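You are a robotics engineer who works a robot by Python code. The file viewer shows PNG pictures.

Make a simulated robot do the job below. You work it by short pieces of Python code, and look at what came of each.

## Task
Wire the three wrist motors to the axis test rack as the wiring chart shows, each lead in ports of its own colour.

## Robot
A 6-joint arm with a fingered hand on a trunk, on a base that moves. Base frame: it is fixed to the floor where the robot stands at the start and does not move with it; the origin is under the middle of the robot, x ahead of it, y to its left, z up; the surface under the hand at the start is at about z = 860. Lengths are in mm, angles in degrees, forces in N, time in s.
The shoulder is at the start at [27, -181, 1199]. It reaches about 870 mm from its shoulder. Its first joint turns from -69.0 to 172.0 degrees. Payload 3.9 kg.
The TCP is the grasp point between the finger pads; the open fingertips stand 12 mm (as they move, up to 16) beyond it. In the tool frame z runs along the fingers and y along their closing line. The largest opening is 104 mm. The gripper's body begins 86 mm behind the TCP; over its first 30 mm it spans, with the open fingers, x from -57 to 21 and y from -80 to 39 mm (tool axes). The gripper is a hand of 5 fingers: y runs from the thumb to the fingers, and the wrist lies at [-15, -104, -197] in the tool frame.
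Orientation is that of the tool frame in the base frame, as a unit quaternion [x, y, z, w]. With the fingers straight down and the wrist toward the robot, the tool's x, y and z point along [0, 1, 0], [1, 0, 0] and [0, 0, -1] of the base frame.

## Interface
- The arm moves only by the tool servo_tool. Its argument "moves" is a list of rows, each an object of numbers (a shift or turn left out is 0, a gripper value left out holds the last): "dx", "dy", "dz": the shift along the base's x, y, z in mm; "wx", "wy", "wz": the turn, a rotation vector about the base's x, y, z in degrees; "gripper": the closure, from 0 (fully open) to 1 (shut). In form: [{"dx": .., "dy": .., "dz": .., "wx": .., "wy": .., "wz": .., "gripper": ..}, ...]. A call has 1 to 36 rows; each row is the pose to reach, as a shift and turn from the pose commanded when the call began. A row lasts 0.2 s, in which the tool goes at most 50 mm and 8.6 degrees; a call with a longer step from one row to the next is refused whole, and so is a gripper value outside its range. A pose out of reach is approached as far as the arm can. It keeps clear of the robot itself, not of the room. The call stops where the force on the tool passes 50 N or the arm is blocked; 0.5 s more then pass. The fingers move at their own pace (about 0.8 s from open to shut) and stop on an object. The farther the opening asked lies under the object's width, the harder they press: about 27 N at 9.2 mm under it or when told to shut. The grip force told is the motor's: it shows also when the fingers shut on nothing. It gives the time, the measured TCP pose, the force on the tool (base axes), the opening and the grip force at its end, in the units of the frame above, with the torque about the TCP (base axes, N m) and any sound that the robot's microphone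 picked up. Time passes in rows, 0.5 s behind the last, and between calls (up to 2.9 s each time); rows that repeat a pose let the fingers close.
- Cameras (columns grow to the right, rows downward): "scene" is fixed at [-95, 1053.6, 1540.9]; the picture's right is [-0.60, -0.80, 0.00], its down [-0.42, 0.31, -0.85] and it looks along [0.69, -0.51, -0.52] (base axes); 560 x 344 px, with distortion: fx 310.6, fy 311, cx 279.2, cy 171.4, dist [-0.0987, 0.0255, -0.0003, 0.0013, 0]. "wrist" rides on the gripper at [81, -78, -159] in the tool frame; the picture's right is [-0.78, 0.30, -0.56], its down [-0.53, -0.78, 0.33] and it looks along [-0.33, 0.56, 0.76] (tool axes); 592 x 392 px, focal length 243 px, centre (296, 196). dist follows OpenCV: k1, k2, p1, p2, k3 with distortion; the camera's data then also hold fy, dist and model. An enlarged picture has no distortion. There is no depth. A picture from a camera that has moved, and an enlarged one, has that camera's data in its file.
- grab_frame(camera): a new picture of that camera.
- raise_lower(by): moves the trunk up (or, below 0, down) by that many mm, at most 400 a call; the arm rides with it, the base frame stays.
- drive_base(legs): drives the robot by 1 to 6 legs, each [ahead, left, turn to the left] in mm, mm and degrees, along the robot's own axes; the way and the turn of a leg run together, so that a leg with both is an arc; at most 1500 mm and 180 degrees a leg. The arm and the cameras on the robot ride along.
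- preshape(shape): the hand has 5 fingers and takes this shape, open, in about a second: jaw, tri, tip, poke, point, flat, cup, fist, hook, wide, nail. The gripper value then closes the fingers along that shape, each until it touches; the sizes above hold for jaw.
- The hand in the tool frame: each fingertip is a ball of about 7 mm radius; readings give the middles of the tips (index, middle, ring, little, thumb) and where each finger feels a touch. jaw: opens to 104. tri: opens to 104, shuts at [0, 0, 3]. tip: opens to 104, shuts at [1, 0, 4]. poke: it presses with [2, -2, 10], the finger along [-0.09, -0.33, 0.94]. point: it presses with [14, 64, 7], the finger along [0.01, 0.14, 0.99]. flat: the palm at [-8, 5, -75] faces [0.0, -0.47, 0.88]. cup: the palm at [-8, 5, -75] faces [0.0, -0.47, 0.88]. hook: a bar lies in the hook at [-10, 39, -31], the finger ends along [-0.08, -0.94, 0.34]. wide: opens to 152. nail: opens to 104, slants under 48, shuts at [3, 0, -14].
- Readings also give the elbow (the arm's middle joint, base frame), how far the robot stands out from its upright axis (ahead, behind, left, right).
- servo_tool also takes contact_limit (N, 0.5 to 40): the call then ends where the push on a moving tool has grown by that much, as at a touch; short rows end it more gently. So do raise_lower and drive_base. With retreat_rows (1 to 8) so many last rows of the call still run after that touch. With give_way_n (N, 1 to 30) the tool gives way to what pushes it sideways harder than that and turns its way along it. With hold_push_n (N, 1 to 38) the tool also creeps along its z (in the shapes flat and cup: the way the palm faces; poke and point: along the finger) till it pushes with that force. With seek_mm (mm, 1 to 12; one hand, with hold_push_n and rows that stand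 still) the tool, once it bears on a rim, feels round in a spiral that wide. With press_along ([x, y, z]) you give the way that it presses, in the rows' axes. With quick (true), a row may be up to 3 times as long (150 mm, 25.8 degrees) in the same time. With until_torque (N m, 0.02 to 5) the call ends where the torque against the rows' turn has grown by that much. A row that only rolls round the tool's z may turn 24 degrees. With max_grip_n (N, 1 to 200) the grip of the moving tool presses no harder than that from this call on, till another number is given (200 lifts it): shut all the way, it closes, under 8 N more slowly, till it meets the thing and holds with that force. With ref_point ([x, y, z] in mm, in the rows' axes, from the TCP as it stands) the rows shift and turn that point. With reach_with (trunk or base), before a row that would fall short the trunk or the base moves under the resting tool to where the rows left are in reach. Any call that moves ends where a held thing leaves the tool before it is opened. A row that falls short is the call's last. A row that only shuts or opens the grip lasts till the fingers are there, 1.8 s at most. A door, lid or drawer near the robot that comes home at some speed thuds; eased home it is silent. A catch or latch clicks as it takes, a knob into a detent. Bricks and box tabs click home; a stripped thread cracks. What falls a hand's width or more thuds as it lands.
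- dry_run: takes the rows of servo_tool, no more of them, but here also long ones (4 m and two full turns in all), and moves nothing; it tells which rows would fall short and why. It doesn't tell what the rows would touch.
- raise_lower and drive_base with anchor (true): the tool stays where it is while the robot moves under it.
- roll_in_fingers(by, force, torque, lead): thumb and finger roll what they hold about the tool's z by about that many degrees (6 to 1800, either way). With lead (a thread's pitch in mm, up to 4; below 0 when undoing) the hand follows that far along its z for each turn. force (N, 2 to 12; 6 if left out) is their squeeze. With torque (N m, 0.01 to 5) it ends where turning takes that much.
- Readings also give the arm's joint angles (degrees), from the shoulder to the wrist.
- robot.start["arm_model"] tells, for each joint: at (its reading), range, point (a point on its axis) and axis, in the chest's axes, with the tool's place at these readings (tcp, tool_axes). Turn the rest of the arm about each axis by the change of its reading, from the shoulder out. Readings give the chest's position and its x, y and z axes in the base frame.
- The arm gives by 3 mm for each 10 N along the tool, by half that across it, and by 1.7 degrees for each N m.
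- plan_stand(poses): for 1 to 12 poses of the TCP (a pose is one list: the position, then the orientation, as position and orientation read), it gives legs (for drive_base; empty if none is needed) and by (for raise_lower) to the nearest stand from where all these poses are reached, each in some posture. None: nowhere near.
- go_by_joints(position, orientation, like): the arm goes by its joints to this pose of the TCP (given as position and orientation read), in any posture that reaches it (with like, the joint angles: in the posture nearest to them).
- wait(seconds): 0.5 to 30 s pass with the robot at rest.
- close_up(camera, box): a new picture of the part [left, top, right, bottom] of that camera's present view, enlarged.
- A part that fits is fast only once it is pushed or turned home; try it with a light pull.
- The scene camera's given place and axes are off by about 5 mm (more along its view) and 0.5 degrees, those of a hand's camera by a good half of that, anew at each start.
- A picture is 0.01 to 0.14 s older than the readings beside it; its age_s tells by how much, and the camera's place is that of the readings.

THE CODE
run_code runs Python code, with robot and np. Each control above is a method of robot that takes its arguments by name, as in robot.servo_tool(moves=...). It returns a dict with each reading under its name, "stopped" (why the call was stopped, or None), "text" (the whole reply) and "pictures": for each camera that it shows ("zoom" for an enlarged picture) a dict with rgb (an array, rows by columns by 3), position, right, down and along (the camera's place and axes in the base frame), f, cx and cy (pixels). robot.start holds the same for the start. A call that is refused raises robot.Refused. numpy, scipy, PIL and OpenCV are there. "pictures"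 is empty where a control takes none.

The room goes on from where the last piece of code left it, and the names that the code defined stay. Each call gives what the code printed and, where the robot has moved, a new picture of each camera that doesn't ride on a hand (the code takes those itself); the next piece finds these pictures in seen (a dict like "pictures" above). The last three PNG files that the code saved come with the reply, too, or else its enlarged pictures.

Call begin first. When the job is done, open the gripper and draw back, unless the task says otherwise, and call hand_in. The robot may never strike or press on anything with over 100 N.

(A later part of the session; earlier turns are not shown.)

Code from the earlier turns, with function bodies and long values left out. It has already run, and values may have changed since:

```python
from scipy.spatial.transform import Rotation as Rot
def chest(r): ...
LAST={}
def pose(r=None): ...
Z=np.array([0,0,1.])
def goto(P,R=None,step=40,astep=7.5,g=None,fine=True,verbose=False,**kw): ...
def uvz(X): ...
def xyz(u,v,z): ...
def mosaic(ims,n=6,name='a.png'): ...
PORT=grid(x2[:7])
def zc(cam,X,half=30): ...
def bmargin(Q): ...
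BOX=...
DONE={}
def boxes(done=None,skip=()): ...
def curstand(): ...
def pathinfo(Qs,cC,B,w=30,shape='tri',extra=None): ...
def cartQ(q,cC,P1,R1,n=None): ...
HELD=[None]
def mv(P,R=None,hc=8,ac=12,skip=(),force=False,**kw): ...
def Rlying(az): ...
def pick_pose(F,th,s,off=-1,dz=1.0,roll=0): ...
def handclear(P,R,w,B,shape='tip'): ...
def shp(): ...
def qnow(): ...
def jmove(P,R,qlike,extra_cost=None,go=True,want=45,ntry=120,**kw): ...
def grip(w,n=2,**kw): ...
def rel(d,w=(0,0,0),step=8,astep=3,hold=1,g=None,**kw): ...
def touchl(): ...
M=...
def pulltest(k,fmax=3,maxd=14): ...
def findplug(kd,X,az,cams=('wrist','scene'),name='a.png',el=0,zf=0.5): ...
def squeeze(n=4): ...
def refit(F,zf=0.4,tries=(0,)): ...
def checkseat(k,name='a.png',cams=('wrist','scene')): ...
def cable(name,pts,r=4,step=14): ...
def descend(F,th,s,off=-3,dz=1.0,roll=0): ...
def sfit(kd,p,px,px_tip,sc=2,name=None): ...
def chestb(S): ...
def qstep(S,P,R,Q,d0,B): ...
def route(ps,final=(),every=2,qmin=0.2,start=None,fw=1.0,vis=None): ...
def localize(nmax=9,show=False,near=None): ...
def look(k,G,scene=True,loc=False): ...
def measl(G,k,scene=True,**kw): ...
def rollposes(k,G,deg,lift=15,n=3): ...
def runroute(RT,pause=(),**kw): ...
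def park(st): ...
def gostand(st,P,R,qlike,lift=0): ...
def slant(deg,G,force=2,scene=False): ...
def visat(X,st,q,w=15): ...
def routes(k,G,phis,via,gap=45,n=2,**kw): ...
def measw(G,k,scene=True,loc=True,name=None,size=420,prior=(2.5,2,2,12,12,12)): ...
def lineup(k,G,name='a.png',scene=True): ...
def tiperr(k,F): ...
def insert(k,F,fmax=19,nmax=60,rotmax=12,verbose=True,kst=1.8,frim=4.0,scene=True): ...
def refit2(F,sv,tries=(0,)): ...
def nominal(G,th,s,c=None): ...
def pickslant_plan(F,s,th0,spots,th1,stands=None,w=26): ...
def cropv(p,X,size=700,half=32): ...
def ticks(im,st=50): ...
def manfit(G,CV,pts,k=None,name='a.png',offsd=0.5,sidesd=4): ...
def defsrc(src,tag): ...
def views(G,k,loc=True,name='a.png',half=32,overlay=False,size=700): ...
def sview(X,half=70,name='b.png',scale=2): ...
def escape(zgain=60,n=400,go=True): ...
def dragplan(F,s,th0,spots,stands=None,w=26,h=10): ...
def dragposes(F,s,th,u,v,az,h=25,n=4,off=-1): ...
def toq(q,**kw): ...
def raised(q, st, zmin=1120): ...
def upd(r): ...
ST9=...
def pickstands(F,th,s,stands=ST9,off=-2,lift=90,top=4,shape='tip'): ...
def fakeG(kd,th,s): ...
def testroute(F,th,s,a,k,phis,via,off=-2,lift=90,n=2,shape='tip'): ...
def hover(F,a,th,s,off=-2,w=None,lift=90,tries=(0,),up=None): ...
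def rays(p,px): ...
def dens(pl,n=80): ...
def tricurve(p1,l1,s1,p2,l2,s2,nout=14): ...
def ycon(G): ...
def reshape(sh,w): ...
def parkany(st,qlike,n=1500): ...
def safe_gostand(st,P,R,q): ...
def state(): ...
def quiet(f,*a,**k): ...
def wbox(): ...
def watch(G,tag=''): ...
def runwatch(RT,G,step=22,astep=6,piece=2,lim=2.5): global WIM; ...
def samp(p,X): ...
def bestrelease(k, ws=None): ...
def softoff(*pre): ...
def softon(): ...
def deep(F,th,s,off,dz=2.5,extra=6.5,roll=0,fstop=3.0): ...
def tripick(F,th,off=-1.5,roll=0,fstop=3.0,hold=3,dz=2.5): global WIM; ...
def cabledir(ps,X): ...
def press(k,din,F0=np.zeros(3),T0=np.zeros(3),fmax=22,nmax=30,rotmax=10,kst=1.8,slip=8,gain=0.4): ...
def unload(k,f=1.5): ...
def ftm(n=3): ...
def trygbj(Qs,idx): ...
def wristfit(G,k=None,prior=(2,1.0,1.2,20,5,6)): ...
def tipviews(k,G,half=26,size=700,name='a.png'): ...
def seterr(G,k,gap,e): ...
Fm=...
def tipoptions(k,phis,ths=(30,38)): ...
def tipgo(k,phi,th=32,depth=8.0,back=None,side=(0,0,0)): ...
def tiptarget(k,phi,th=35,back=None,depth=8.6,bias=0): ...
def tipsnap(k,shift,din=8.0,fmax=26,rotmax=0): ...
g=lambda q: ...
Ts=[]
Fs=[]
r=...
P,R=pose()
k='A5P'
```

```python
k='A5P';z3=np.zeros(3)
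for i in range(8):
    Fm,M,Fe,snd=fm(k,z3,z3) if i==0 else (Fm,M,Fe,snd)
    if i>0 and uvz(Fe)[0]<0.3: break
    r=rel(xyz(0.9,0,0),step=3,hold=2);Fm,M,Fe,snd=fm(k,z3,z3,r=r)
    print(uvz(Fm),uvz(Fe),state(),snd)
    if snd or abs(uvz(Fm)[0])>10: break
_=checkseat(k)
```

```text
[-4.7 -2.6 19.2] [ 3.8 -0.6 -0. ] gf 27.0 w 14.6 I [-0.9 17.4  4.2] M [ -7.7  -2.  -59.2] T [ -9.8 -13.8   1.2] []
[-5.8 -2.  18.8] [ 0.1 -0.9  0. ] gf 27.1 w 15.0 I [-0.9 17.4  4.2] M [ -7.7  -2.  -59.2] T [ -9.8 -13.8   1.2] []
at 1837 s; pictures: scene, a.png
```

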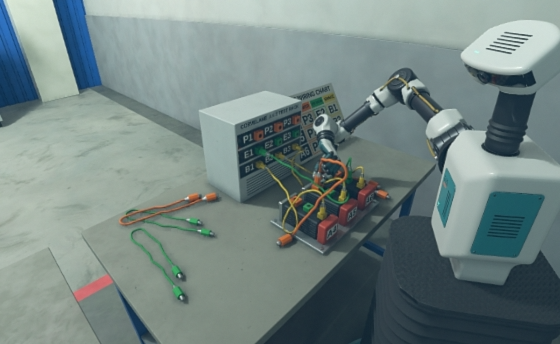

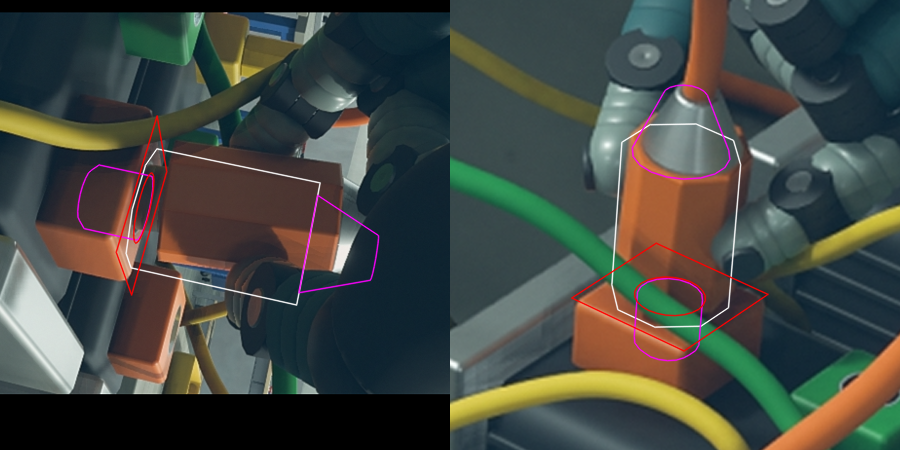

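```python
k='A5P'
for i in range(4):
    r=rel(xyz(0.8,-0.15,0),step=3,hold=2);Fm,M,Fe,snd=fm(k,z3,z3,n=5,r=r)
    print(uvz(Fm),uvz(Fe),state(),snd)
    if snd or abs(uvz(Fm)[0])>10 or uvz(Fe)[0]<-1: break
_=checkseat(k)
```

```text
[-5.6 -0.8 19.1] [ 0.6  0.8 -0. ] gf 27.3 w 15.0 I [-0.9 17.4  4.2] M [ -7.7  -2.  -59.2] T [ -9.8 -13.8   1.2] []
[-6.4 -1.6 19.1] [ 0.6  0.  -0. ] gf 27.4 w 15.0 I [ 0.6 17.7  3.9] M [ -7.7  -2.  -59.2] T [-10.9 -13.6   0.4] []
[-6.5 -1.4 18.7] [ 1.2 -0.3  0. ] gf 26.9 w 15.0 I [ 0.6 17.7  3.9] M [ -7.7  -2.  -59.2] T [ -9.  -13.3   1.1] []
[-6.1 -1.4 18.7] [ 1.6  0.3 -0. ] gf 26.6 w 15.0 I [ 0.6 17.7  3.9] M [ -7.7  -2.  -59.2] T [ -9.  -13.3   1.1] []
at 1848 s; pictures: scene, a.png
```

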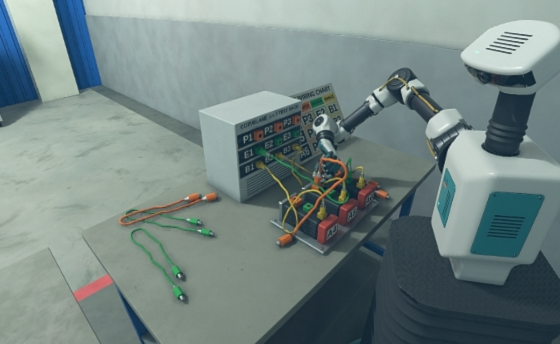

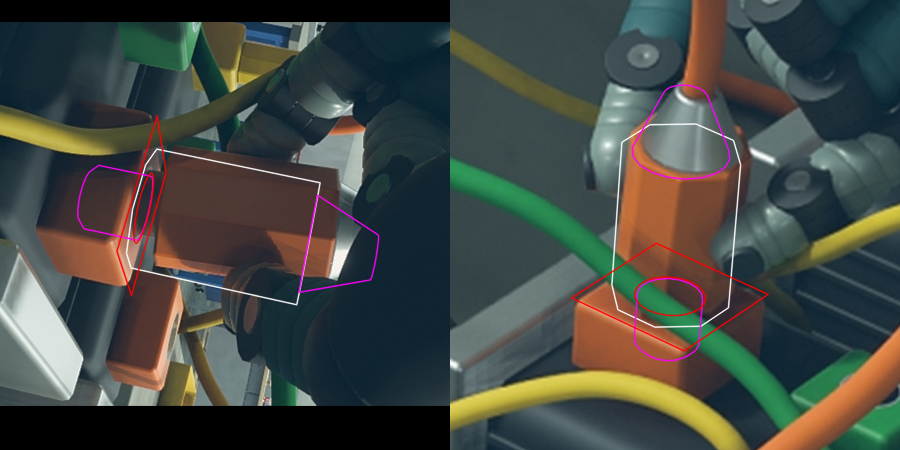

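```python
k='A5P'
for i in range(7):
    fa=uvz(Fm)[2]
    r=rel(xyz(0.8 if uvz(Fe)[0]>0 else 0,0,-0.7 if fa<23 else 0),step=3,hold=2);Fm,M,Fe,snd=fm(k,z3,z3,n=4,r=r)
    print(uvz(Fm),uvz(Fe),state(),snd)
    if snd or abs(uvz(Fm)[0])>11 or LAST['fingertips'][4][0]<-14: break
_=checkseat(k)
```

```text
[-6.8 -2.3 19.1] [ 0.9 -0.7  0. ] gf 27.2 w 15.1 I [-0.8 19.4  4.3] M [ -7.7  -2.  -59.2] T [ -8.9 -11.9   0.8] []
[-5.3 -1.6 14.4] [ 0.5  0.  -0. ] gf 27.1 w 15.7 I [-0.1 20.5  4.8] M [ -7.7  -2.  -59.2] T [ -6.7 -11.4   0.9] []
[-5.7 -1.1 13.3] [ 0.5 -0.1 -0. ] gf 27.4 w 15.7 I [-0.1 20.5  4.8] M [ -7.7  -2.  -59.2] T [ -6.7 -11.4   0.9] []
[-6.4 -2.2 15.7] [ 0.7 -2.   0. ] gf 27.0 w 16.0 I [-1.  19.1  5.3] M [ -7.7  -2.  -59.2] T [ -6.8 -11.1   0.7] []
[-6.7 -2.2 16.5] [ 0.1 -1.9  0. ] gf 26.6 w 16.4 I [-1.3 21.2  5.5] M [ -7.7  -2.  -59.2] T [ -6.8 -11.1   0.7] []
[-6.3 -2.4 18.6] [ 1.1 -1.7  0. ] gf 26.7 w 16.3 I [-1.3 21.2  5.5] M [ -7.7  -2.  -59.2] T [ -6.8 -11.1   0.7] []
[-6.7 -2.6 19.2] [ 0.  -1.2  0. ] gf 26.9 w 16.5 I [-1.3 21.2  5.5] M [ -7.7  -2.  -59.2] T [ -7.5 -10.1   0.8] []
at 1863 s; pictures: scene, a.png
```

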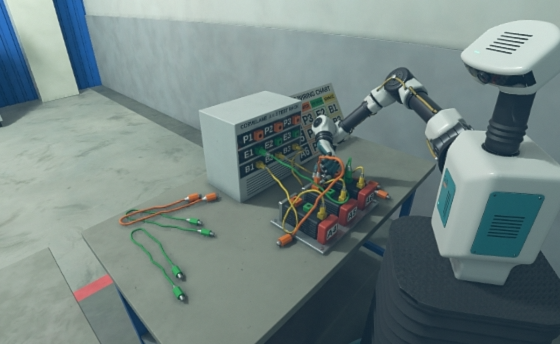

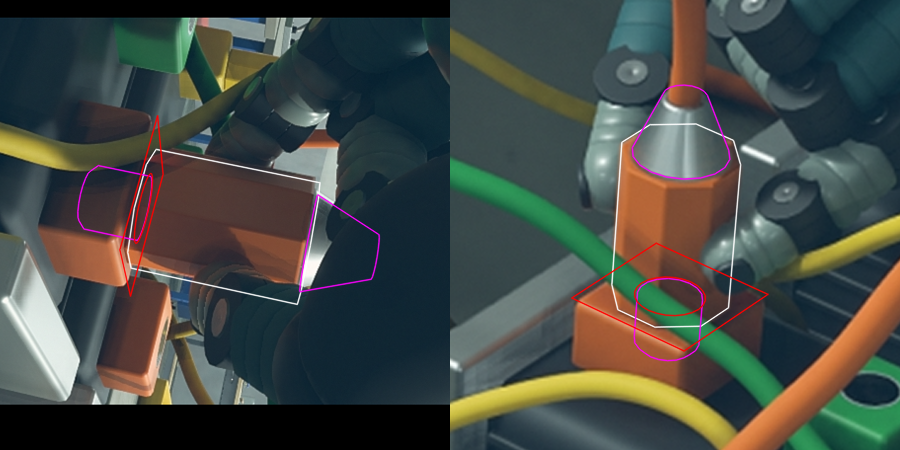

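```python
k='A5P'
def joint(k,name='a.png'):
    a=zc('wrist',PORT[k],50);b=zc('scene',PORT[k],18)
    return [g(cropv(x,PORT[k],600,h)) for x,h in ((a,22),(b,26)) if x is not None]
i1=joint(k)
unload(k);unload(k,1.0)
i2=joint(k)
mosaic([i1[0],i2[0],i2[1]],name='a.png');print(ftm(4))
```

```text
unloaded [-0.5  1.1  0.9] gf 26.9 w 16.1 I [-1.3 21.2  5.5] M [ -7.7  -2.  -59.2] T [ -5.6 -10.8   1.6]
  unloaded [ 0.1  1.  -0.6] gf 26.8 w 16.1 I [ 0.6 20.   4.5] M [ -7.7  -2.  -59.2] T [ -5.4 -10.8   2.2]
(array([-0.4,  0.8, -0.5]), array([ 12., -33.,  -2.]))
at 1878 s; pictures: scene, a.png
```

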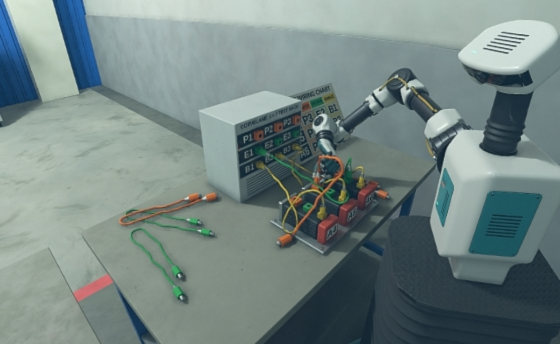

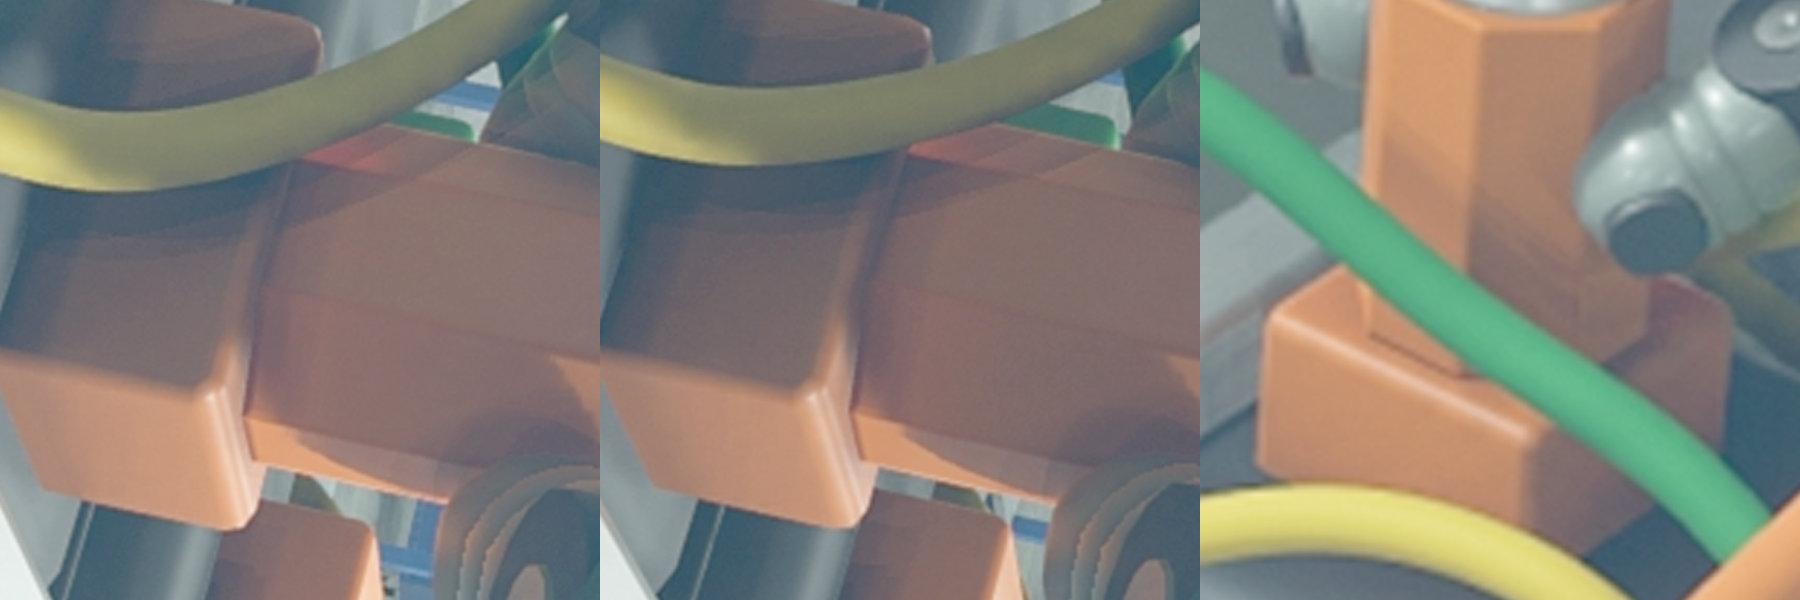

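```python
k='A5P'
ok=pulltest(k,fmax=3.5,maxd=6);print(ok)
i3=joint(k);mosaic([i2[0],i3[0],i3[1]],name='a.png');print(uvz(LAST['mean force']))
```

```text
pull: cmd 2.0 moved [ 0.1 -0.5  0.9] F [-1.1  0.1 -3.7]
True
[-0.9 -0.1 -3.2]
at 1880 s; pictures: scene, a.png
```

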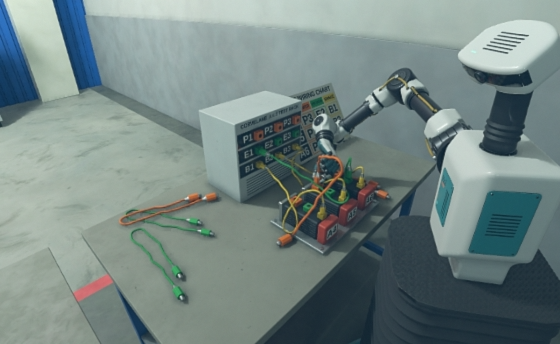

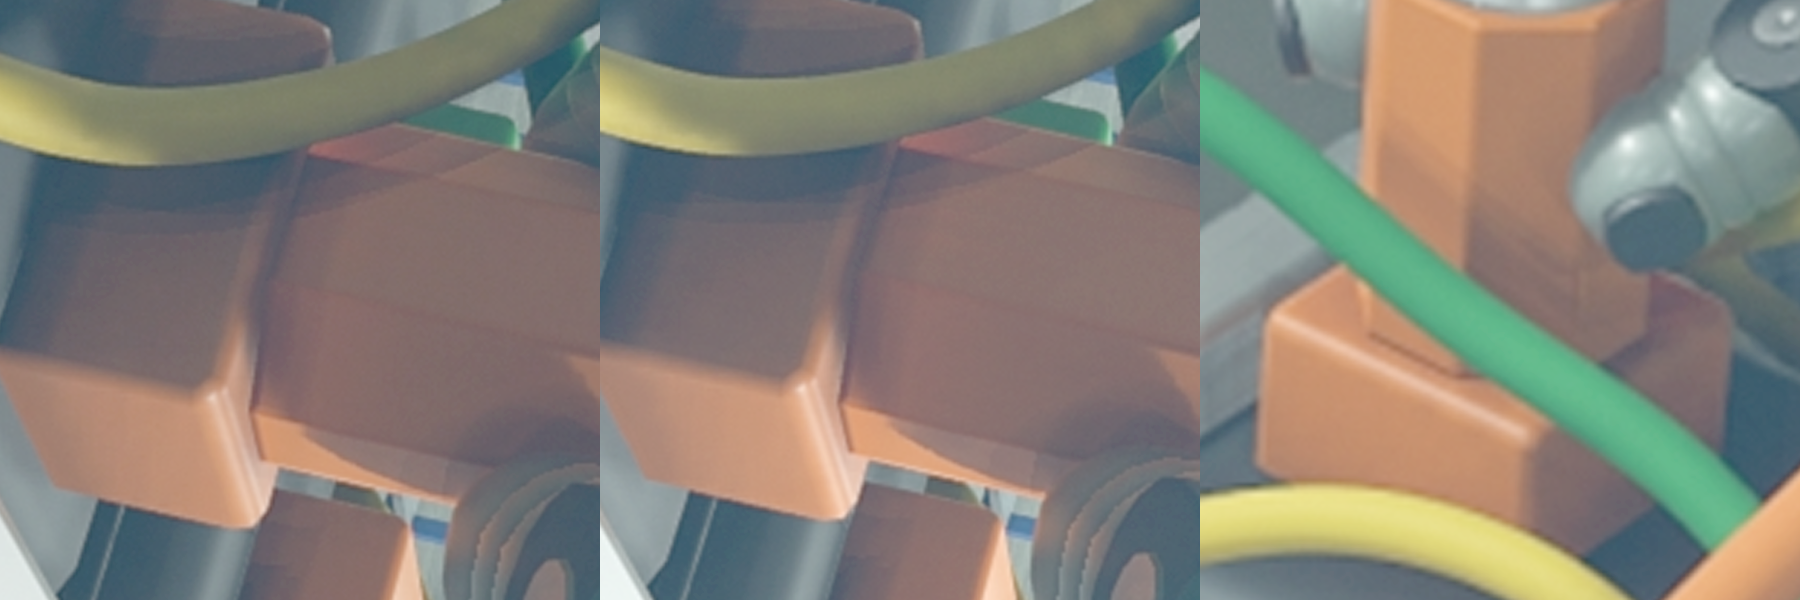

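```python
unload(k,1.0)
grip(30,3,max_grip_n=200);print(state(),touchl());rel(xyz(-3,0,0),hold=1);grip(38,3);print(state(),touchl(),uvz(LAST['mean force']))
DONE['A5P']=1;HELD[0]=None
r=rel(xyz(0,-12,14),contact_limit=4);print(r['stopped'],uvz(r['force']))
r=rel(xyz(-5,-35,40),contact_limit=4);print(r['stopped'],uvz(r['force']))
sview(xyz(600,380,980),230,'a.png',3);_=checkseat(k,'b.png')
```

```text
unloaded [ 0.1 -0.7  0.5] gf 27.1 w 16.2 I [ 0.6 20.   4.5] M [ -7.7  -2.  -59.2] T [ -4.6 -11.3   1.1]
gf 0.0 w 29.2 I [-0.7 23.1  3.8] M [ -9.   -3.8 -47.9] T [  0.4 -22.9   2.9] []
gf 0.0 w 36.0 I [-0.1 27.6  3.3] M [ -9.   -3.8 -47.9] T [  0.  -26.9   2.9] [] [ 0.3 -0.2  0.2]
None [ 0.5 -0.1  1. ]
None [-0.2  0.5  0.3]
Traceback (most recent call last):
  File "code275", line 6, in <module>
    sview(xyz(600,380,980),230,'a.png',3);_=checkseat(k,'b.png')
    ~~~~~^^^^^^^^^^^^^^^^^^^^^^^^^^^^^^^^
  File "code151", line 9, in sview
    p=zc('scene',X,half);save(p,name,scale);return p
  File "code17", line 3, in zc
    p=zoom(cam,X,half,ref=(corr(wcam(),MOUNT) if cam=='wrist' else S0c))
  File "code12", line 13, in zoom
    p=dict(robot.close_up(camera=cam,box=[int(l),int(t),int(l+2*hw),int(t+2*half)])['pictures']['zoom']);p['tcp']=pose();p['cam']=cam;p['base']=LAST['robot x, y, heading']
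           ~~~~~~~~~~~~~~^^^^^^^^^^^^^^^^^^^^^^^^^^^^^^^^^^^^^^^^^^^^^^^^^^^^^^^^^^
Refused: -188 is not a number from 0 to 560
at 1892 s; pictures: scene
```

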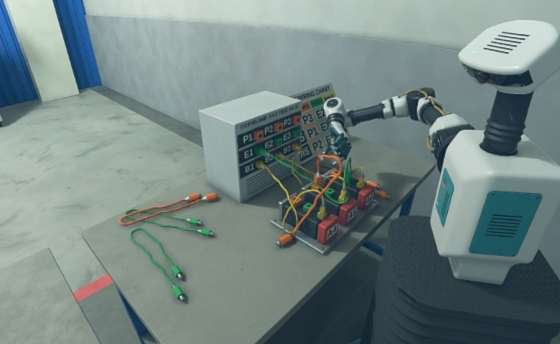

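```python
p=sview(xyz(600,380,960),60,'a.png',1.5);print(p['rgb'].shape)
```

```text
(344, 560, 3)
at 1892 s; pictures: a.png
```

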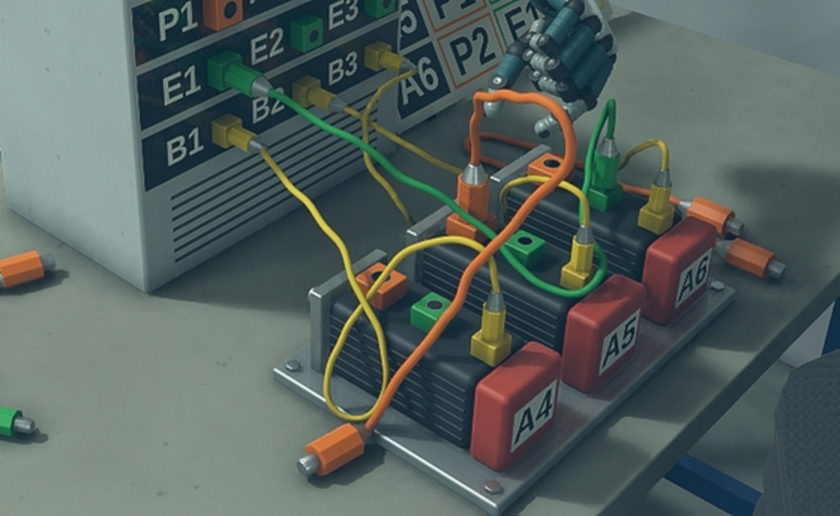

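```python
print(ST9); print(list(BOX))
F=sfit('P',p,(336,450),(308,466),sc=1.5,name='a.png')
```

```text
[(-40, 500, 0, 1270), (-40, 500, 0, 1340), (-40, 500, 15, 1270), (-40, 500, 15, 1340), (-40, 500, 30, 1270), (-40, 500, 30, 1340), (-40, 500, 42, 1270), (-40, 500, 42, 1340), (-40, 575, 0, 1270), (-40, 575, 0, 1340), (-40, 575, 15, 1270), (-40, 575, 15, 1340), (-40, 575, 30, 1270), (-40, 575, 30, 1340), (-40, 575, 42, 1270), (-40, 575, 42, 1340), (-40, 650, 0, 1270), (-40, 650, 0, 1340), (-40, 650, 15, 1270), (-40, 650, 15, 1340), (-40, 650, 30, 1270), (-40, 650, 30, 1340), (-40, 650, 42, 1270), (-40, 650, 42, 1340), (-40, 725, 0, 1270), (-40, 725, 0, 1340), (-40, 725, 15, 1270), (-40, 725, 15, 1340), (-40, 725, 30, 1270), (-40, 725, 30, 1340), (-40, 725, 42, 1270), (-40, 725, 42, 1340), (-40, 800, 0, 1270), (-40, 800, 0, 1340), (-40, 800, 15, 1270), (-40, 800, 15, 1340), (-40, 800, 30, 1270), (-40, 800, 30, 1340), (-40, 800, 42, 1270), (-40, 800, 42, 1340), (20, 500, 0, 1270), (20, 500, 0, 1340), (20, 500, 15, 1270), (20, 500, 15, 1340), (20, 500, 30, 1270), (20, 500, 30, 1340), (20, 500, 42, 1270), (20, 500, 42, 1340), (20, 575, 0, 1270), (20, 575, 0, 1340), (20, 575, 15, 1270), (20, 575, 15, 1340), (20, 575, 30, 1270), (20, 575, 30, 1340), (20, 575, 42, 1270), (20, 575, 42, 1340), (20, 650, 0, 1270), (20, 650, 0, 1340), (20, 650, 15, 1270), (20, 650, 15, 1340), (20, 650, 30, 1270), (20, 650, 30, 1340), (20, 650, 42, 1270), (20, 650, 42, 1340), (20, 725, 0, 1270), (20, 725, 0, 1340), (20, 725, 15, 1270), (20, 725, 15, 1340), (20, 725, 30, 1270), (20, 725, 30, 1340), (20, 725, 42, 1270), (20, 725, 42, 1340), (20, 800, 0, 1270), (20, 800, 0, 1340), (20, 800, 15, 1270), (20, 800, 15, 1340), (20, 800, 30, 1270), (20, 800, 30, 1340), (20, 800, 42, 1270), (20, 800, 42, 1340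), (80, 500, 0, 1270), (80, 500, 0, 1340), (80, 500, 15, 1270), (80, 500, 15, 1340), (80, 500, 30, 1270), (80, 500, 30, 1340), (80, 500, 42, 1270), (80, 500, 42, 1340), (80, 575, 0, 1270), (80, 575, 0, 1340), (80, 575, 15, 1270), (80, 575, 15, 1340), (80, 575, 30, 1270), (80, 575, 30, 1340), (80, 575, 42, 1270), (80, 575, 42, 1340), (80, 650, 0, 1270), (80, 650, 0, 1340), (80, 650, 15, 1270), (80, 650, 15, 1340), (80, 650, 30, 1270), (80, 650, 30, 1340), (80, 650, 42, 1270), (80, 650, 42, 1340), (80, 725, 0, 1270), (80, 725, 0, 1340), (80, 725, 15, 1270), (80, 725, 15, 1340), (80, 725, 30, 1270), (80, 725, 30, 1340), (80, 725, 42, 1270), (80, 725, 42, 1340), (80, 800, 0, 1270), (80, 800, 0, 1340), (80, 800, 15, 1270), (80, 800, 15, 1340), (80, 800, 30, 1270), (80, 800, 30, 1340), (80, 800, 42, 1270), (80, 800, 42, 1340), (120, 500, 0, 1270), (120, 500, 0, 1340), (120, 500, 15, 1270), (120, 500, 15, 1340), (120, 500, 30, 1270), (120, 500, 30, 1340), (120, 575, 0, 1270), (120, 575, 0, 1340), (120, 575, 15, 1270), (120, 575, 15, 1340), (120, 575, 30, 1270), (120, 575, 30, 1340), (120, 650, 0, 1270), (120, 650, 0, 1340), (120, 650, 15, 1270), (120, 650, 15, 1340), (120, 650, 30, 1270), (120, 650, 30, 1340), (120, 725, 0, 1270), (120, 725, 0, 1340), (120, 725, 15, 1270), (120, 725, 15, 1340), (120, 725, 30, 1270), (120, 725, 30, 1340), (120, 800, 0, 1270), (120, 800, 0, 1340), (120, 800, 15, 1270), (120, 800, 15, 1340), (120, 800, 30, 1270), (120, 800, 30, 1340)]
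['table', 'table2', 'rack', 'plate', 'chart', 'chart2', 'm4', 'f4', 's4', 'm5', 'f5', 's5', 'm6', 'f6', 's6', 'P1', 'P2', 'P3', 'E1', 'E2', 'E3', 'B1', 'B2', 'B3', 'A4P', 'A4E', 'A4B', 'A5P', 'A5E', 'A5B', 'A6P', 'A6E', 'A6B', 'wall', 'Lo3a0', 'Lo3a1', 'Lo3a2', 'Lo3b0', 'Lo3b1', 'Lo3b2', 'CB2_0', 'CB2_1', 'CB2_2', 'CB2_3', 'CB2_4', 'CB3_0', 'CB3_1', 'CB3_2', 'CB3_3', 'CB3_4', 'CB3_5', 'CB3_6', 'CB3_7', 'CA4B_0', 'CA4B_1', 'CA4B_2', 'CA4B_3', 'CA4B_4', 'CA4B_5', 'CA4B_6', 'CA4B_7', 'CA4B_8', 'CA4B_9', 'CA4B_10', 'CA4B_11', 'CA4B_12', 'CA4B_13', 'CA4B_14', 'CA4B_15', 'CA4B_16', 'CA4B_17', 'CA4B_18', 'CA4B_19', 'CA4B_20', 'CA4B_21', 'Lg2a0', 'Lg2a1', 'Lg2a2', 'Lg2b0', 'Lg2b1', 'Lg2b2', 'Lg1a0', 'Lg1a1', 'Lg1a2', 'Lg1b0', 'Lg1b1', 'Lg1b2', 'Lo1a0', 'Lo1a1', 'Lo1a2', 'Lo1b0', 'Lo1b1', 'Lo1b2']
plug [567.4 513.4 872.3] (80.8, -1.6) off [0. 0. 0.] cost 9
at 1892 s; pictures: a.png
```

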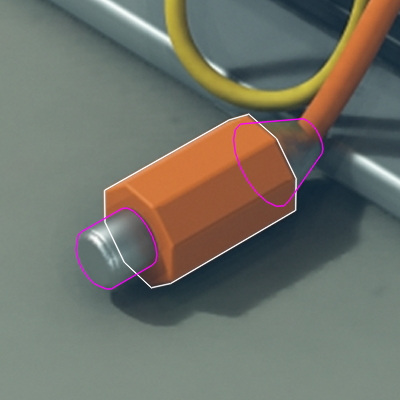

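```python
r=rel(xyz(0,-25,40),contact_limit=4);print(r['stopped'],uvz(r['force']))
r=rel(xyz(0,-10,50),contact_limit=4);print(r['stopped'],uvz(r['force']),uvz(pose()[0]))
softon()
cable('A5P',[(608,302,1005),(608,302,1050),(590,290,1065),(555,300,1060),(545,350,1030),(550,420,990),(562,470,900)],r=12)
reshape('tri',40)
F['c']=xyz(565,520,872.3)
A,P,R=pickstands(F,23,1,shape='tri',top=8)
```

```text
None [ 0.9  0.3 -0.3]
None [-0.1  0.  -0.2] [ 605.1  235.2 1060. ]
th 23 s 1 (-23.9, 'CA5P_11', 45) 0
at 1898 s; pictures: scene
```

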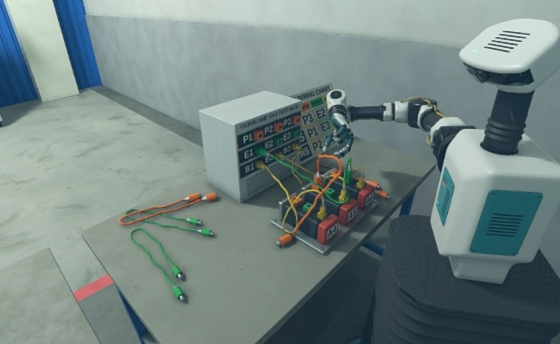

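```python
print({k:BOX[k] for k in ('m4','f4','s4','plate')})
hard=lambda:boxes(skip=('table',)+tuple(n for n in BOX if n[0]=='C'))
for th in (10,16,23):
    P,R=pick_pose(F,th,1,off=-2);print(th,handclear(P,R,38,hard(),'tri'),handclear(P,R,38,boxes(skip=('table',)+tuple(n for n in BOX if n.startswith('CA5P'))),'tri'))
```

```text
{'m4': ([460, np.float64(382.07953725551187), 860], [636, np.float64(452.07953725551187), 941]), 'f4': ([628, np.float64(378.07953725551187), 860], [640, np.float64(456.07953725551187), 946]), 's4': ([640, np.float64(411.07953725551187), 895], [667, np.float64(423.07953725551187), 910]), 'plate': ([451, 131, 860], [669, 472, 868])}
10 (-5.6, 'm4', 31) (-14.8, 'CA4B_13', 31)
16 (-11.8, 'm4', 31) (-13.7, 'CA4B_12', 34)
23 (-18.1, 'm4', 31) (-18.1, 'm4', 31)
at 1898 s; pictures: none, as the robot has not moved
```

```python
for sh in ('tip','tri'):
  for th in (-30,-20,-10,0):
    P,R=pick_pose(F,th,1,off=0);print(sh,th,handclear(P,R,38,hard(),sh),handclear(P,R,38,boxes(skip=('table',)+tuple(n for n in BOX if n.startswith('CA5P'))),sh))
A,P,R=pickstands(F,-20,1,shape='tip',top=8)
```

```text
tip -30 (37.4, 'm4', 31) (11.1, 'CA4B_8', 31)
tip -20 (26.8, 'm4', 31) (5.0, 'CA4B_8', 31)
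tip -10 (17.2, 'm4', 31) (-0.3, 'CA4B_12', 31)
tip 0 (8.4, 'm4', 30) (-6.9, 'CA4B_13', 29)
tri -30 (30.0, 'plate', 8) (9.9, 'CA4B_10', 8)
tri -20 (26.8, 'm4', 33) (5.0, 'CA4B_8', 33)
tri -10 (17.2, 'm4', 33) (-0.3, 'CA4B_12', 33)
tri 0 (8.4, 'm4', 32) (-6.9, 'CA4B_13', 31)
th -20 s 1 (1.6, 'CA5P_13', 31) 14
    (-40, 800, 30, 1340) 1.25 [-2.0, 34.0, 89.0, -5.0, -71.0, 40.0]
    (20, 800, 30, 1340) 0.87 [-14.0, 36.0, 102.0, -5.0, -74.0, 47.0]
    (-40, 800, 30, 1270) 0.77 [-3.0, 43.0, 101.0, 4.0, -81.0, 42.0]
    (-40, 650, 42, 1340) 0.71 [-1.0, 27.0, 93.0, -14.0, -83.0, 48.0]
    (-40, 725, 30, 1270) 0.56 [7.0, 26.0, 99.0, -11.0, -87.0, 33.0]
    (20, 650, 42, 1340) 0.52 [-10.0, 24.0, 104.0, -17.0, -87.0, 50.0]
    (-40, 725, 42, 1340) 0.52 [-14.0, 41.0, 97.0, -2.0, -77.0, 57.0]
    (-40, 725, 30, 1340) 0.46 [6.0, 22.0, 87.0, -16.0, -75.0, 35.0]
at 1898 s; pictures: none, as the robot has not moved
```

```python
a=A[0]
reshape('tip',40)
safe_gostand(a['st'],P+Z*90,R,a['qs'][0]);upd(robot.wait(seconds=0.5))
print(curstand(),qnow(),uvz(pose()[0]))
X=F['c'];w=zc('wrist',X,70);s_=zc('scene',X,30)
mosaic([cropv(w,X,700,70)['rgb'],cropv(s_,X,700,70)['rgb']],name='a.png')
```

```text
stand [ -42.7  809.5   29.8 1339.5]
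path n 37 bad 0 hand 39 arm 70 self 140 sv 0.00 uvz [437. 519. 966.] [ 596.  693. 1197.] q [ -2.  45. 102.   6. -83.  41.]
stop: None | pos [474.2, 708.6, 997.2] F [-0.8, 1.0, 0.5] T [-0.03, -0.01, 0.0] w 39.0 gf 0.0 q [-31.3, 72.5, 0.0, 97.3, -14.2, 1.5, 36.2]
Traceback (most recent call last):
  File "code194", line 11, in safe_gostand
    try: gostand(st,P,R,q)
         ~~~~~~~^^^^^^^^^^
  File "code113", line 18, in gostand
    _gs(st,P,R,qlike,lift)
    ~~~^^^^^^^^^^^^^^^^^^^
  File "code48", line 8, in gostand
    else: jmove(P,R,qlike)
          ~~~~~^^^^^^^^^^^
  File "code25", line 93, in jmove
    runQ(Qs,**kw);goto(P,R)
    ~~~~^^^^^^^^^
RuntimeError: path ended early
at 1914 s; pictures: scene
```

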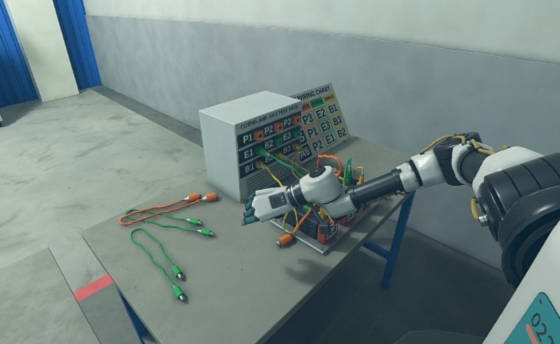

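```python
print(LAST['text'])
I=pathinfo(qnow()[None],chest(LAST),boxes(),LAST['grip_width'],shp(),None);print({k:v for k,v in I.items() if k in('hand','arm','self','sv')})
_=sview(xyz(560,400,980),70,'a.png',2)
```

```text
            P,R=fkw(q7(Qs[j]))
            try: r=upd(robot.go_by_joints(position=P.tolist(),orientation=quat(R),like=q7(Qs[j]).tolist()))
            except robot.Refused:
                if (d[i:j+1]*d[i]<=0).any() or svmin==0: raise
                runQ(Qs[i:j+1],svmin=0.0,step=20,astep=4);r=LAST
            i=j
            if r['stopped']: brief();raise RuntimeError('joint move stopped')
        if np.abs(qnow()-Qs[i]).max()>22: brief();print(Qs[i]);raise RuntimeError('off posture')

clock: 1914.3
position: [474.2, 708.6, 997.2]
orientation: [0.072, 0.934, 0.082, 0.341]
force: [-0.8, 1.0, 0.5]
wrist_torque: [-0.03, -0.01, 0.0]
grip_width: 39.0
grasp_force: 0.0
shape: tip
fingertips: [[0.0, 26.9, 4.2], [-9.0, -4.2, -47.2], [-25.5, -7.6, -55.1], [-37.3, -8.1, -61.7], [0.6, -28.8, 2.8]]
joint angles: [-31.3, 72.5, 0.0, 97.3, -14.2, 1.5, 36.2]
elbow: [123.2, 397.3, 1241.7]
out of reach, approached as far as the arm can: row 6 (row 6: the arm can't take that pose from this posture; short by 3.0 mm and 2.0 degrees)
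joints allow a turn about the tool's z of: [0.0, 0.0]
trunk travel left (down, up): [-443.0, 14.0]
robot x, y, heading: [-185.5, 789.1, 40.0]
stands out: [483.0, 319.0, 288.0, 574.0]
chest position: [-201.5, 762.3, 1339.9]
chest axes: [[0.7657, 0.6433, -0.0008], [-0.6432, 0.7656, 0.0042], [0.0033, -0.0027, 1.0]]
{'arm': array([87.7]), 'hand': array([108.7]), 'self': array([204.2]), 'sv': array([0.])}
at 1914 s; pictures: a.png
```

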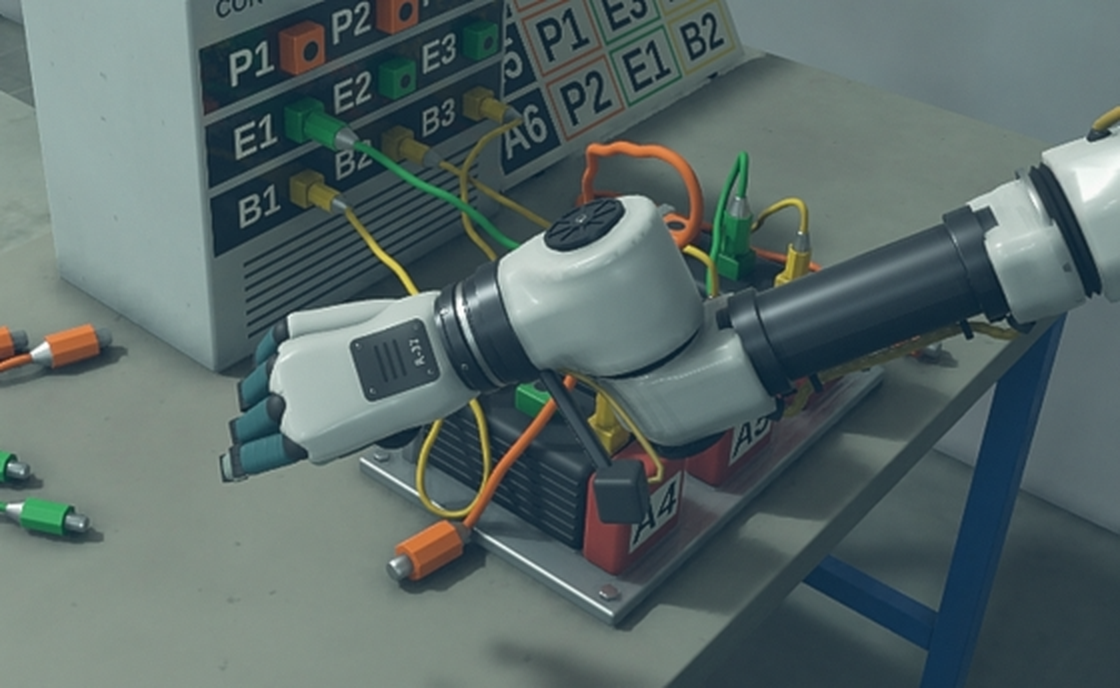

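```python
try: jmove(P+Z*90,R,a['qs'][0])
except RuntimeError as e: print('ERR',e)
upd(robot.wait(seconds=0.5))
print(curstand(),qnow(),uvz(pose()[0]))
X=F['c'];w=zc('wrist',X,70);s_=zc('scene',X,30)
mosaic([cropv(x,X,700,70)['rgb'] for x in (w,s_) if x is not None],name='a.png')
```

```text
path n 19 bad 0 hand 39 arm 88 self 138 sv 0.00 uvz [565. 519. 966.] [ 603.  613. 1003.] q [ -2.  45. 102.   6. -83.  41.]
Traceback (most recent call last):
  File "code284", line 1, in <module>
    try: jmove(P+Z*90,R,a['qs'][0])
         ~~~~~^^^^^^^^^^^^^^^^^^^^^
  File "code25", line 93, in jmove
    runQ(Qs,**kw);goto(P,R)
    ~~~~^^^^^^^^^
Refused: it found no way there; nothing moved
at 1914 s; pictures: scene
```

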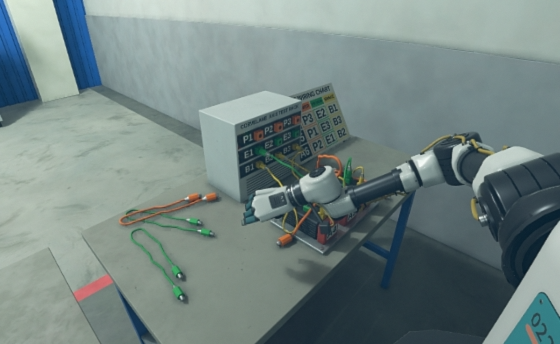

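```python
q0=qnow();print(q0)
def rowsQ(Qs):
    p0,R0_=pose();I=pathinfo(np.array(Qs),chest(LAST),boxes(),LAST['grip_width'],shp(),HELD[0]);dP=p0-I['P'][0];dR=R0_@I['R'][0].T
    return [dict(zip(('dx','dy','dz','wx','wy','wz'),[float(x) for x in np.r_[P_+dP-p0,np.degrees(Rot.from_matrix(dR@R_@R0_.T).as_rotvec())]])) for P_,R_ in zip(I['P'][1:],I['R'][1:])],I
for dq in ([0,0,0,0,-25,0],[0,-10,0,0,-25,0],[0,0,0,0,25,0],[8,-8,0,5,-25,0]):
    Qs=[q0+np.array(dq)*t for t in np.linspace(0,1,11)];rows,I=rowsQ(Qs)
    print(dq,I['sv'].round(2),np.sign(I['det']),I['hand'].min(),I['arm'].min());print(robot.dry_run(moves=rows)['text'][:300])
```

```text
[-31.3  72.5  97.3 -14.2   1.5  36.2]
[0, 0, 0, 0, -25, 0] [0. 0. 0. 0. 0. 0. 0. 0. 0. 0. 0.] [ 1. -1. -1. -1. -1. -1. -1. -1. -1. -1. -1.] 42.841556549072266 87.69508361816406
every row is in reach
fingertips at the last pose, as now bent (base frame): [[536.0, 649.0, 999.0], [493.0, 633.0, 1037.0], [495.0, 627.0, 1054.0], [497.0, 624.0, 1068.0], [512.0, 600.0, 996.0]]
[0, -10, 0, 0, -25, 0] [0.  0.  0.  0.  0.  0.  0.  0.1 0.1 0.1 0.1] [ 1. -1. -1. -1. -1. -1. -1. -1. -1. -1. -1.] 11.3511962890625 66.96992492675781
every row is in reach
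fingertips at the last pose, as now bent (base frame): [[500.0, 639.0, 943.0], [459.0, 622.0, 983.0], [462.0, 614.0, 1000.0], [465.0, 610.0, 1013.0], [472.0, 593.0, 937.0]]
[0, 0, 0, 0, 25, 0] [0. 0. 0. 0. 0. 0. 0. 0. 0. 0. 0.] [1. 1. 1. 1. 1. 1. 1. 1. 1. 1. 1.] 108.68683624267578 87.69508361816406
every row is in reach
fingertips at the last pose, as now bent (base frame): [[394.0, 792.0, 1023.0], [387.0, 741.0, 1055.0], [398.0, 735.0, 1068.0], [405.0, 731.0, 1079.0], [407.0, 742.0, 1002.0]]
[8, -8, 0, 5, -25, 0] [0.  0.  0.  0.  0.  0.  0.  0.  0.1 0.1 0.1] [ 1. -1. -1. -1. -1. -1. -1. -1. -1. -1. -1.] 63.53491973876953 87.69508361816406
every row is in reach
fingertips at the last pose, as now bent (base frame): [[544.0, 669.0, 1008.0], [500.0, 648.0, 1043.0], [502.0, 638.0, 1059.0], [504.0, 632.0, 1071.0], [515.0, 624.0, 995.0]]
at 1914 s; pictures: scene
```

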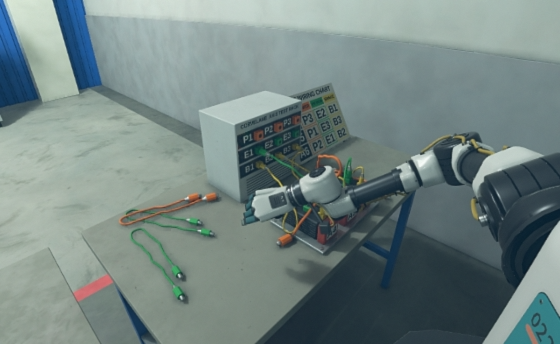

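```python
Qs=[q0+np.array([12,-8,0,8,-30,0])*t for t in np.linspace(0,1,15)];rows,I=rowsQ(Qs);print(I['hand'].min(),I['arm'].min(),I['sv'][-1],robot.dry_run(moves=rows)['text'][:100])
r=upd(robot.servo_tool(moves=rows+rows[-1:]));print(r['stopped'],qnow(),Qs[-1])
if np.abs(qnow()-Qs[-1]).max()<12:
    jmove(P+Z*90,R,a['qs'][0]);upd(robot.wait(seconds=0.5))
    print(curstand(),qnow(),uvz(pose()[0]))
    X=F['c'];w=zc('wrist',X,70);s_=zc('scene',X,30)
    mosaic([cropv(x,X,700,70)['rgb'] for x in (w,s_) if x is not None],name='a.png')
```

```text
70.99333953857422 87.69508361816406 0.09322089889525509 every row is in reach
fingertips at the last pose, as now bent (base frame): [[565.0, 662.0, 1033.0]
None [-19.   64.3  97.1  -5.8 -28.4  35.5] [-19.3  64.5  97.3  -6.2 -28.5  36.2]
path n 15 bad 0 hand 39 arm 105 self 138 sv 0.09 uvz [565. 519. 966.] [ 651.  545. 1030.] q [ -2.  45. 102.   6. -83.  41.]
(np.float64(-42.70789052638798), np.float64(809.4844631534235), np.float64(29.79130625796307), 1338.8) [ -3.5  46.2 103.3   6.6 -83.1  42. ] [562.5 518.5 966.4]
at 1922 s; pictures: scene, a.png
```

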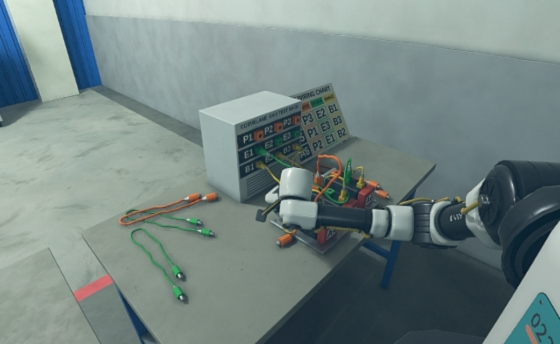

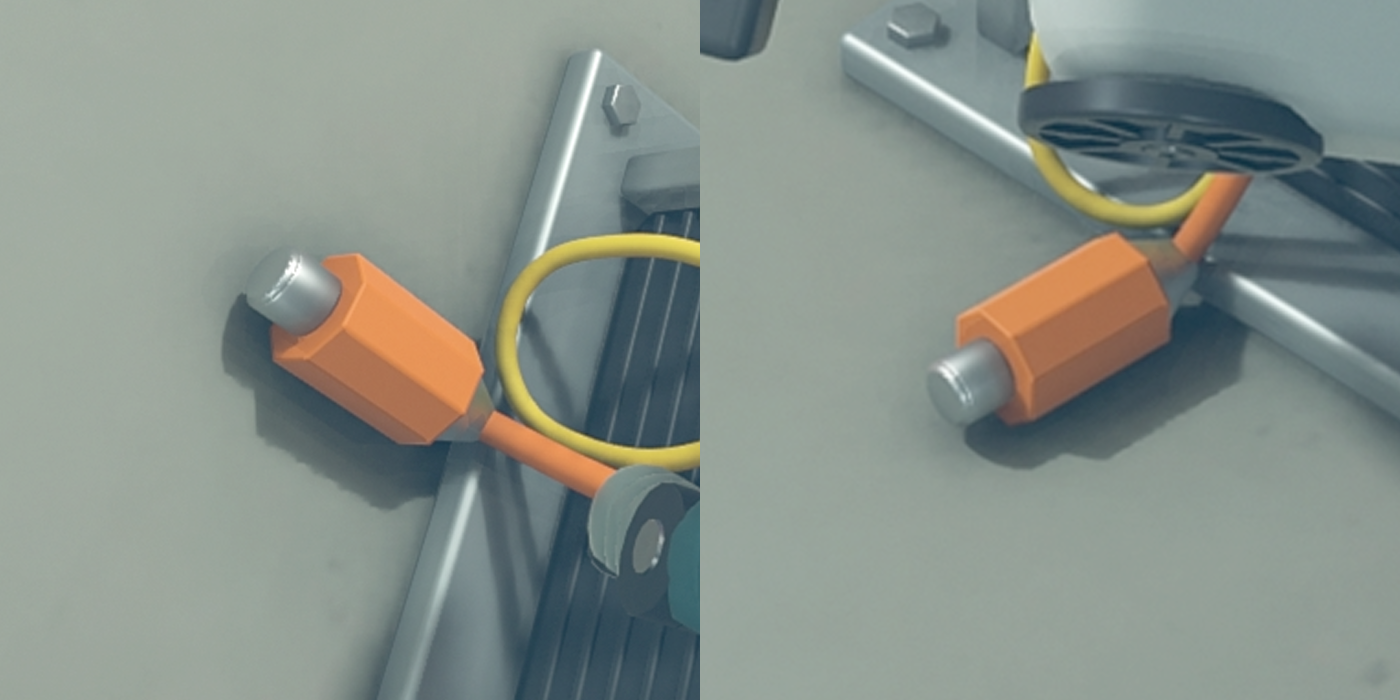

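```python
F=findplug('P',xyz(565,517,876),82,el=-15,zf=8)
```

```text
plug [568.  512.2 870.8] (81.4, -1.4) off [0.3 0.3 0.3] cost 34
at 1922 s; pictures: a.png
```

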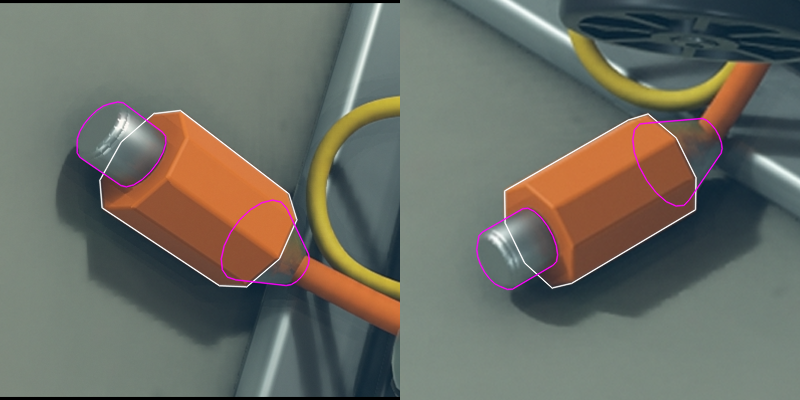

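```python
F['c'][2]=872.3
th=-20;P,R=pick_pose(F,th,1,off=0);grip(38,max_grip_n=200)
mv(P+Z*31,R,hc=-20,skip=('table',));upd(robot.wait(seconds=0.5))
F2=refit(F)
mosaic(F2['ims'],name='a.png')
```

```text
refit [569.  512.5 872. ] (81.5, -0.9) d [ 0.4 -0.9 -0.3  0.6  0.9  0.1] cost 17
at 1924 s; pictures: scene, a.png
```

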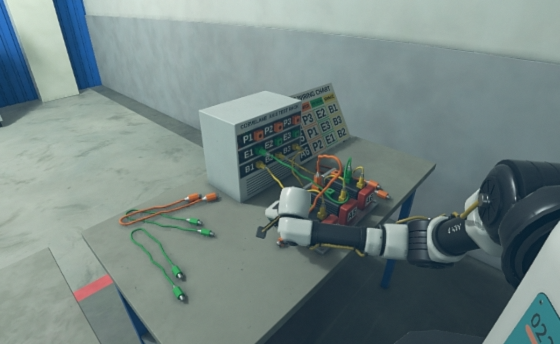

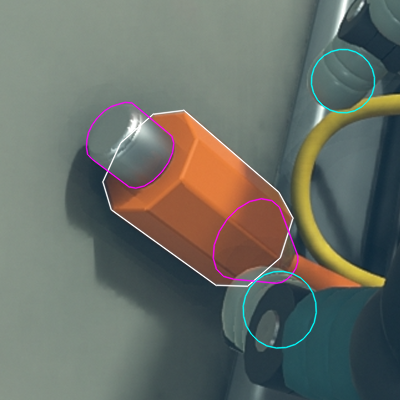

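```python
softoff('A5P')
for (u,v,az) in ((590,590,60),(600,590,80),(570,590,45)):
    Fx=dict(kd='P',c=xyz(u,v,872.3),R=Rlying(az));P2,R2=pick_pose(Fx,-20,1,off=0)
    Q=cartQ(qnow(),chest(LAST),P2,R2);print((u,v,az),None if Q is None else (Q[-1].round(),bmargin(Q).min()))
    A,P_,R_=pickstands(Fx,23,1,shape='tri',top=3)
    if A: RT=testroute(Fx,20,1,A[0],'P1',(45,),[(640,480,1120)],shape='tri')
```

```text
(590, 590, 60) (array([ 19.,  19.,  70., -23., -82.,  49.]), np.float64(32.754772929356804))
th 23 s 1 (24.3, 'CA4B_9', 32) 23
    (-40, 800, 30, 1340) 1.39 [-8.0, 38.0, 92.0, 8.0, -50.0, 82.0]
    (-40, 725, 30, 1270) 1.14 [-0.0, 32.0, 105.0, 4.0, -69.0, 78.0]
    (-40, 650, 42, 1340) 1.28 [-8.0, 30.0, 97.0, -5.0, -62.0, 93.0]
phi 45 (17.0, 'rack', 0) turn 74 route 1.01 path 0.54 final 0.77 [(0, [-110.0, 800.0, 30.0, 1340.0]), (2, [20.0, 650.0, 30.0, 1340.0])] [ 51.  47.  53.  35. -96. 107.]
     seen True
(600, 590, 80) (array([ 13.,  23.,  78., -15., -72.,  34.]), np.float64(40.68251491463957))
th 23 s 1 (15.4, 'CA4B_8', 44) 34
    (-40, 800, 30, 1340) 1.13 [-7.0, 45.0, 88.0, 33.0, -40.0, 53.0]
    (-40, 725, 30, 1340) 1.17 [0.0, 33.0, 90.0, 22.0, -49.0, 52.0]
    (-40, 800, 15, 1270) 1.12 [18.0, 27.0, 89.0, 29.0, -63.0, 32.0]
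phi 45 (17.0, 'rack', 0) turn 90 route 1.26 path 0.70 final 0.89 [(0, [-40.0, 650.0, 30.0, 1340.0]), (4, [-40.0, 500.0, 42.0, 1340.0])] [ 55.  45.  48.  28. -93. 115.]
     seen True
(570, 590, 45) (array([ 22.,  18.,  67., -25., -91.,  61.]), np.float64(23.71146677467756))
th 23 s 1 (36.6, 'CA4B_11', 32) 10
    (-40, 800, 30, 1340) 1.34 [-9.0, 32.0, 96.0, -5.0, -62.0, 97.0]
    (20, 800, 30, 1340) 0.86 [-20.0, 33.0, 107.0, -8.0, -63.0, 103.0]
    (-40, 725, 30, 1270) 0.67 [1.0, 23.0, 106.0, -10.0, -79.0, 88.0]
phi 45 (17.0, 'rack', 0) turn 63 route 0.95 path 0.40 final 0.89 [(0, [-40.0, 725.0, 30.0, 1270.0]), (4, [-40.0, 500.0, 42.0, 1340.0])] [ 55.  45.  48.  28. -93. 115.]
     seen True
at 1924 s; pictures: none, as the robot has not moved
```

```python
P,R=descend(F2,-20,1,off=0,dz=0.5);squeeze()
rel([0,0,8],hold=2,step=5);print(state(),uvz(LAST['mean force']))
Fx=dict(kd='P',c=xyz(590,588,872.3),R=Rlying(62));P2,R2=pick_pose(Fx,-20,1,off=0,dz=0.5)
r=goto(P2+Z*8,R2,step=10,astep=3,contact_limit=6);print(r['stopped'],state(),uvz(LAST['force']))
upd(robot.wait(seconds=0.5));w=zc('wrist',Fx['c'],70);s_=zc('scene',Fx['c'],30)
mosaic([cropv(x,Fx['c'],600,70)['rgb'] for x in (w,s_) if x is not None],name='a.png')
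```

```text
down: z 875.0 (aim 875.8) left 0.0 F [ 0.1 -0.   0. ] 
  grip w 17.9 gf 26.9 F [-0.8, -0.3, 0.3] [-0.6, 16.8, 3.7] [0.1, -14.7, 2.4] ['touch: [[-0.1, 13.2, 4.8], -, -, -, [0.2, -11.4, 3.4]]']
gf 26.9 w 17.9 I [-0.6 16.8  3.7] M [ -8.9  -1.9 -59.6] T [  0.2 -15.4   2.2] [0.  0.2 0.2]
None gf 27.7 w 17.9 I [-0.6 16.8  3.7] M [ -8.9  -1.9 -59.6] T [  0.2 -15.4   2.2] [ 0.   0.6 -0.5]
at 1938 s; pictures: scene, a.png
```

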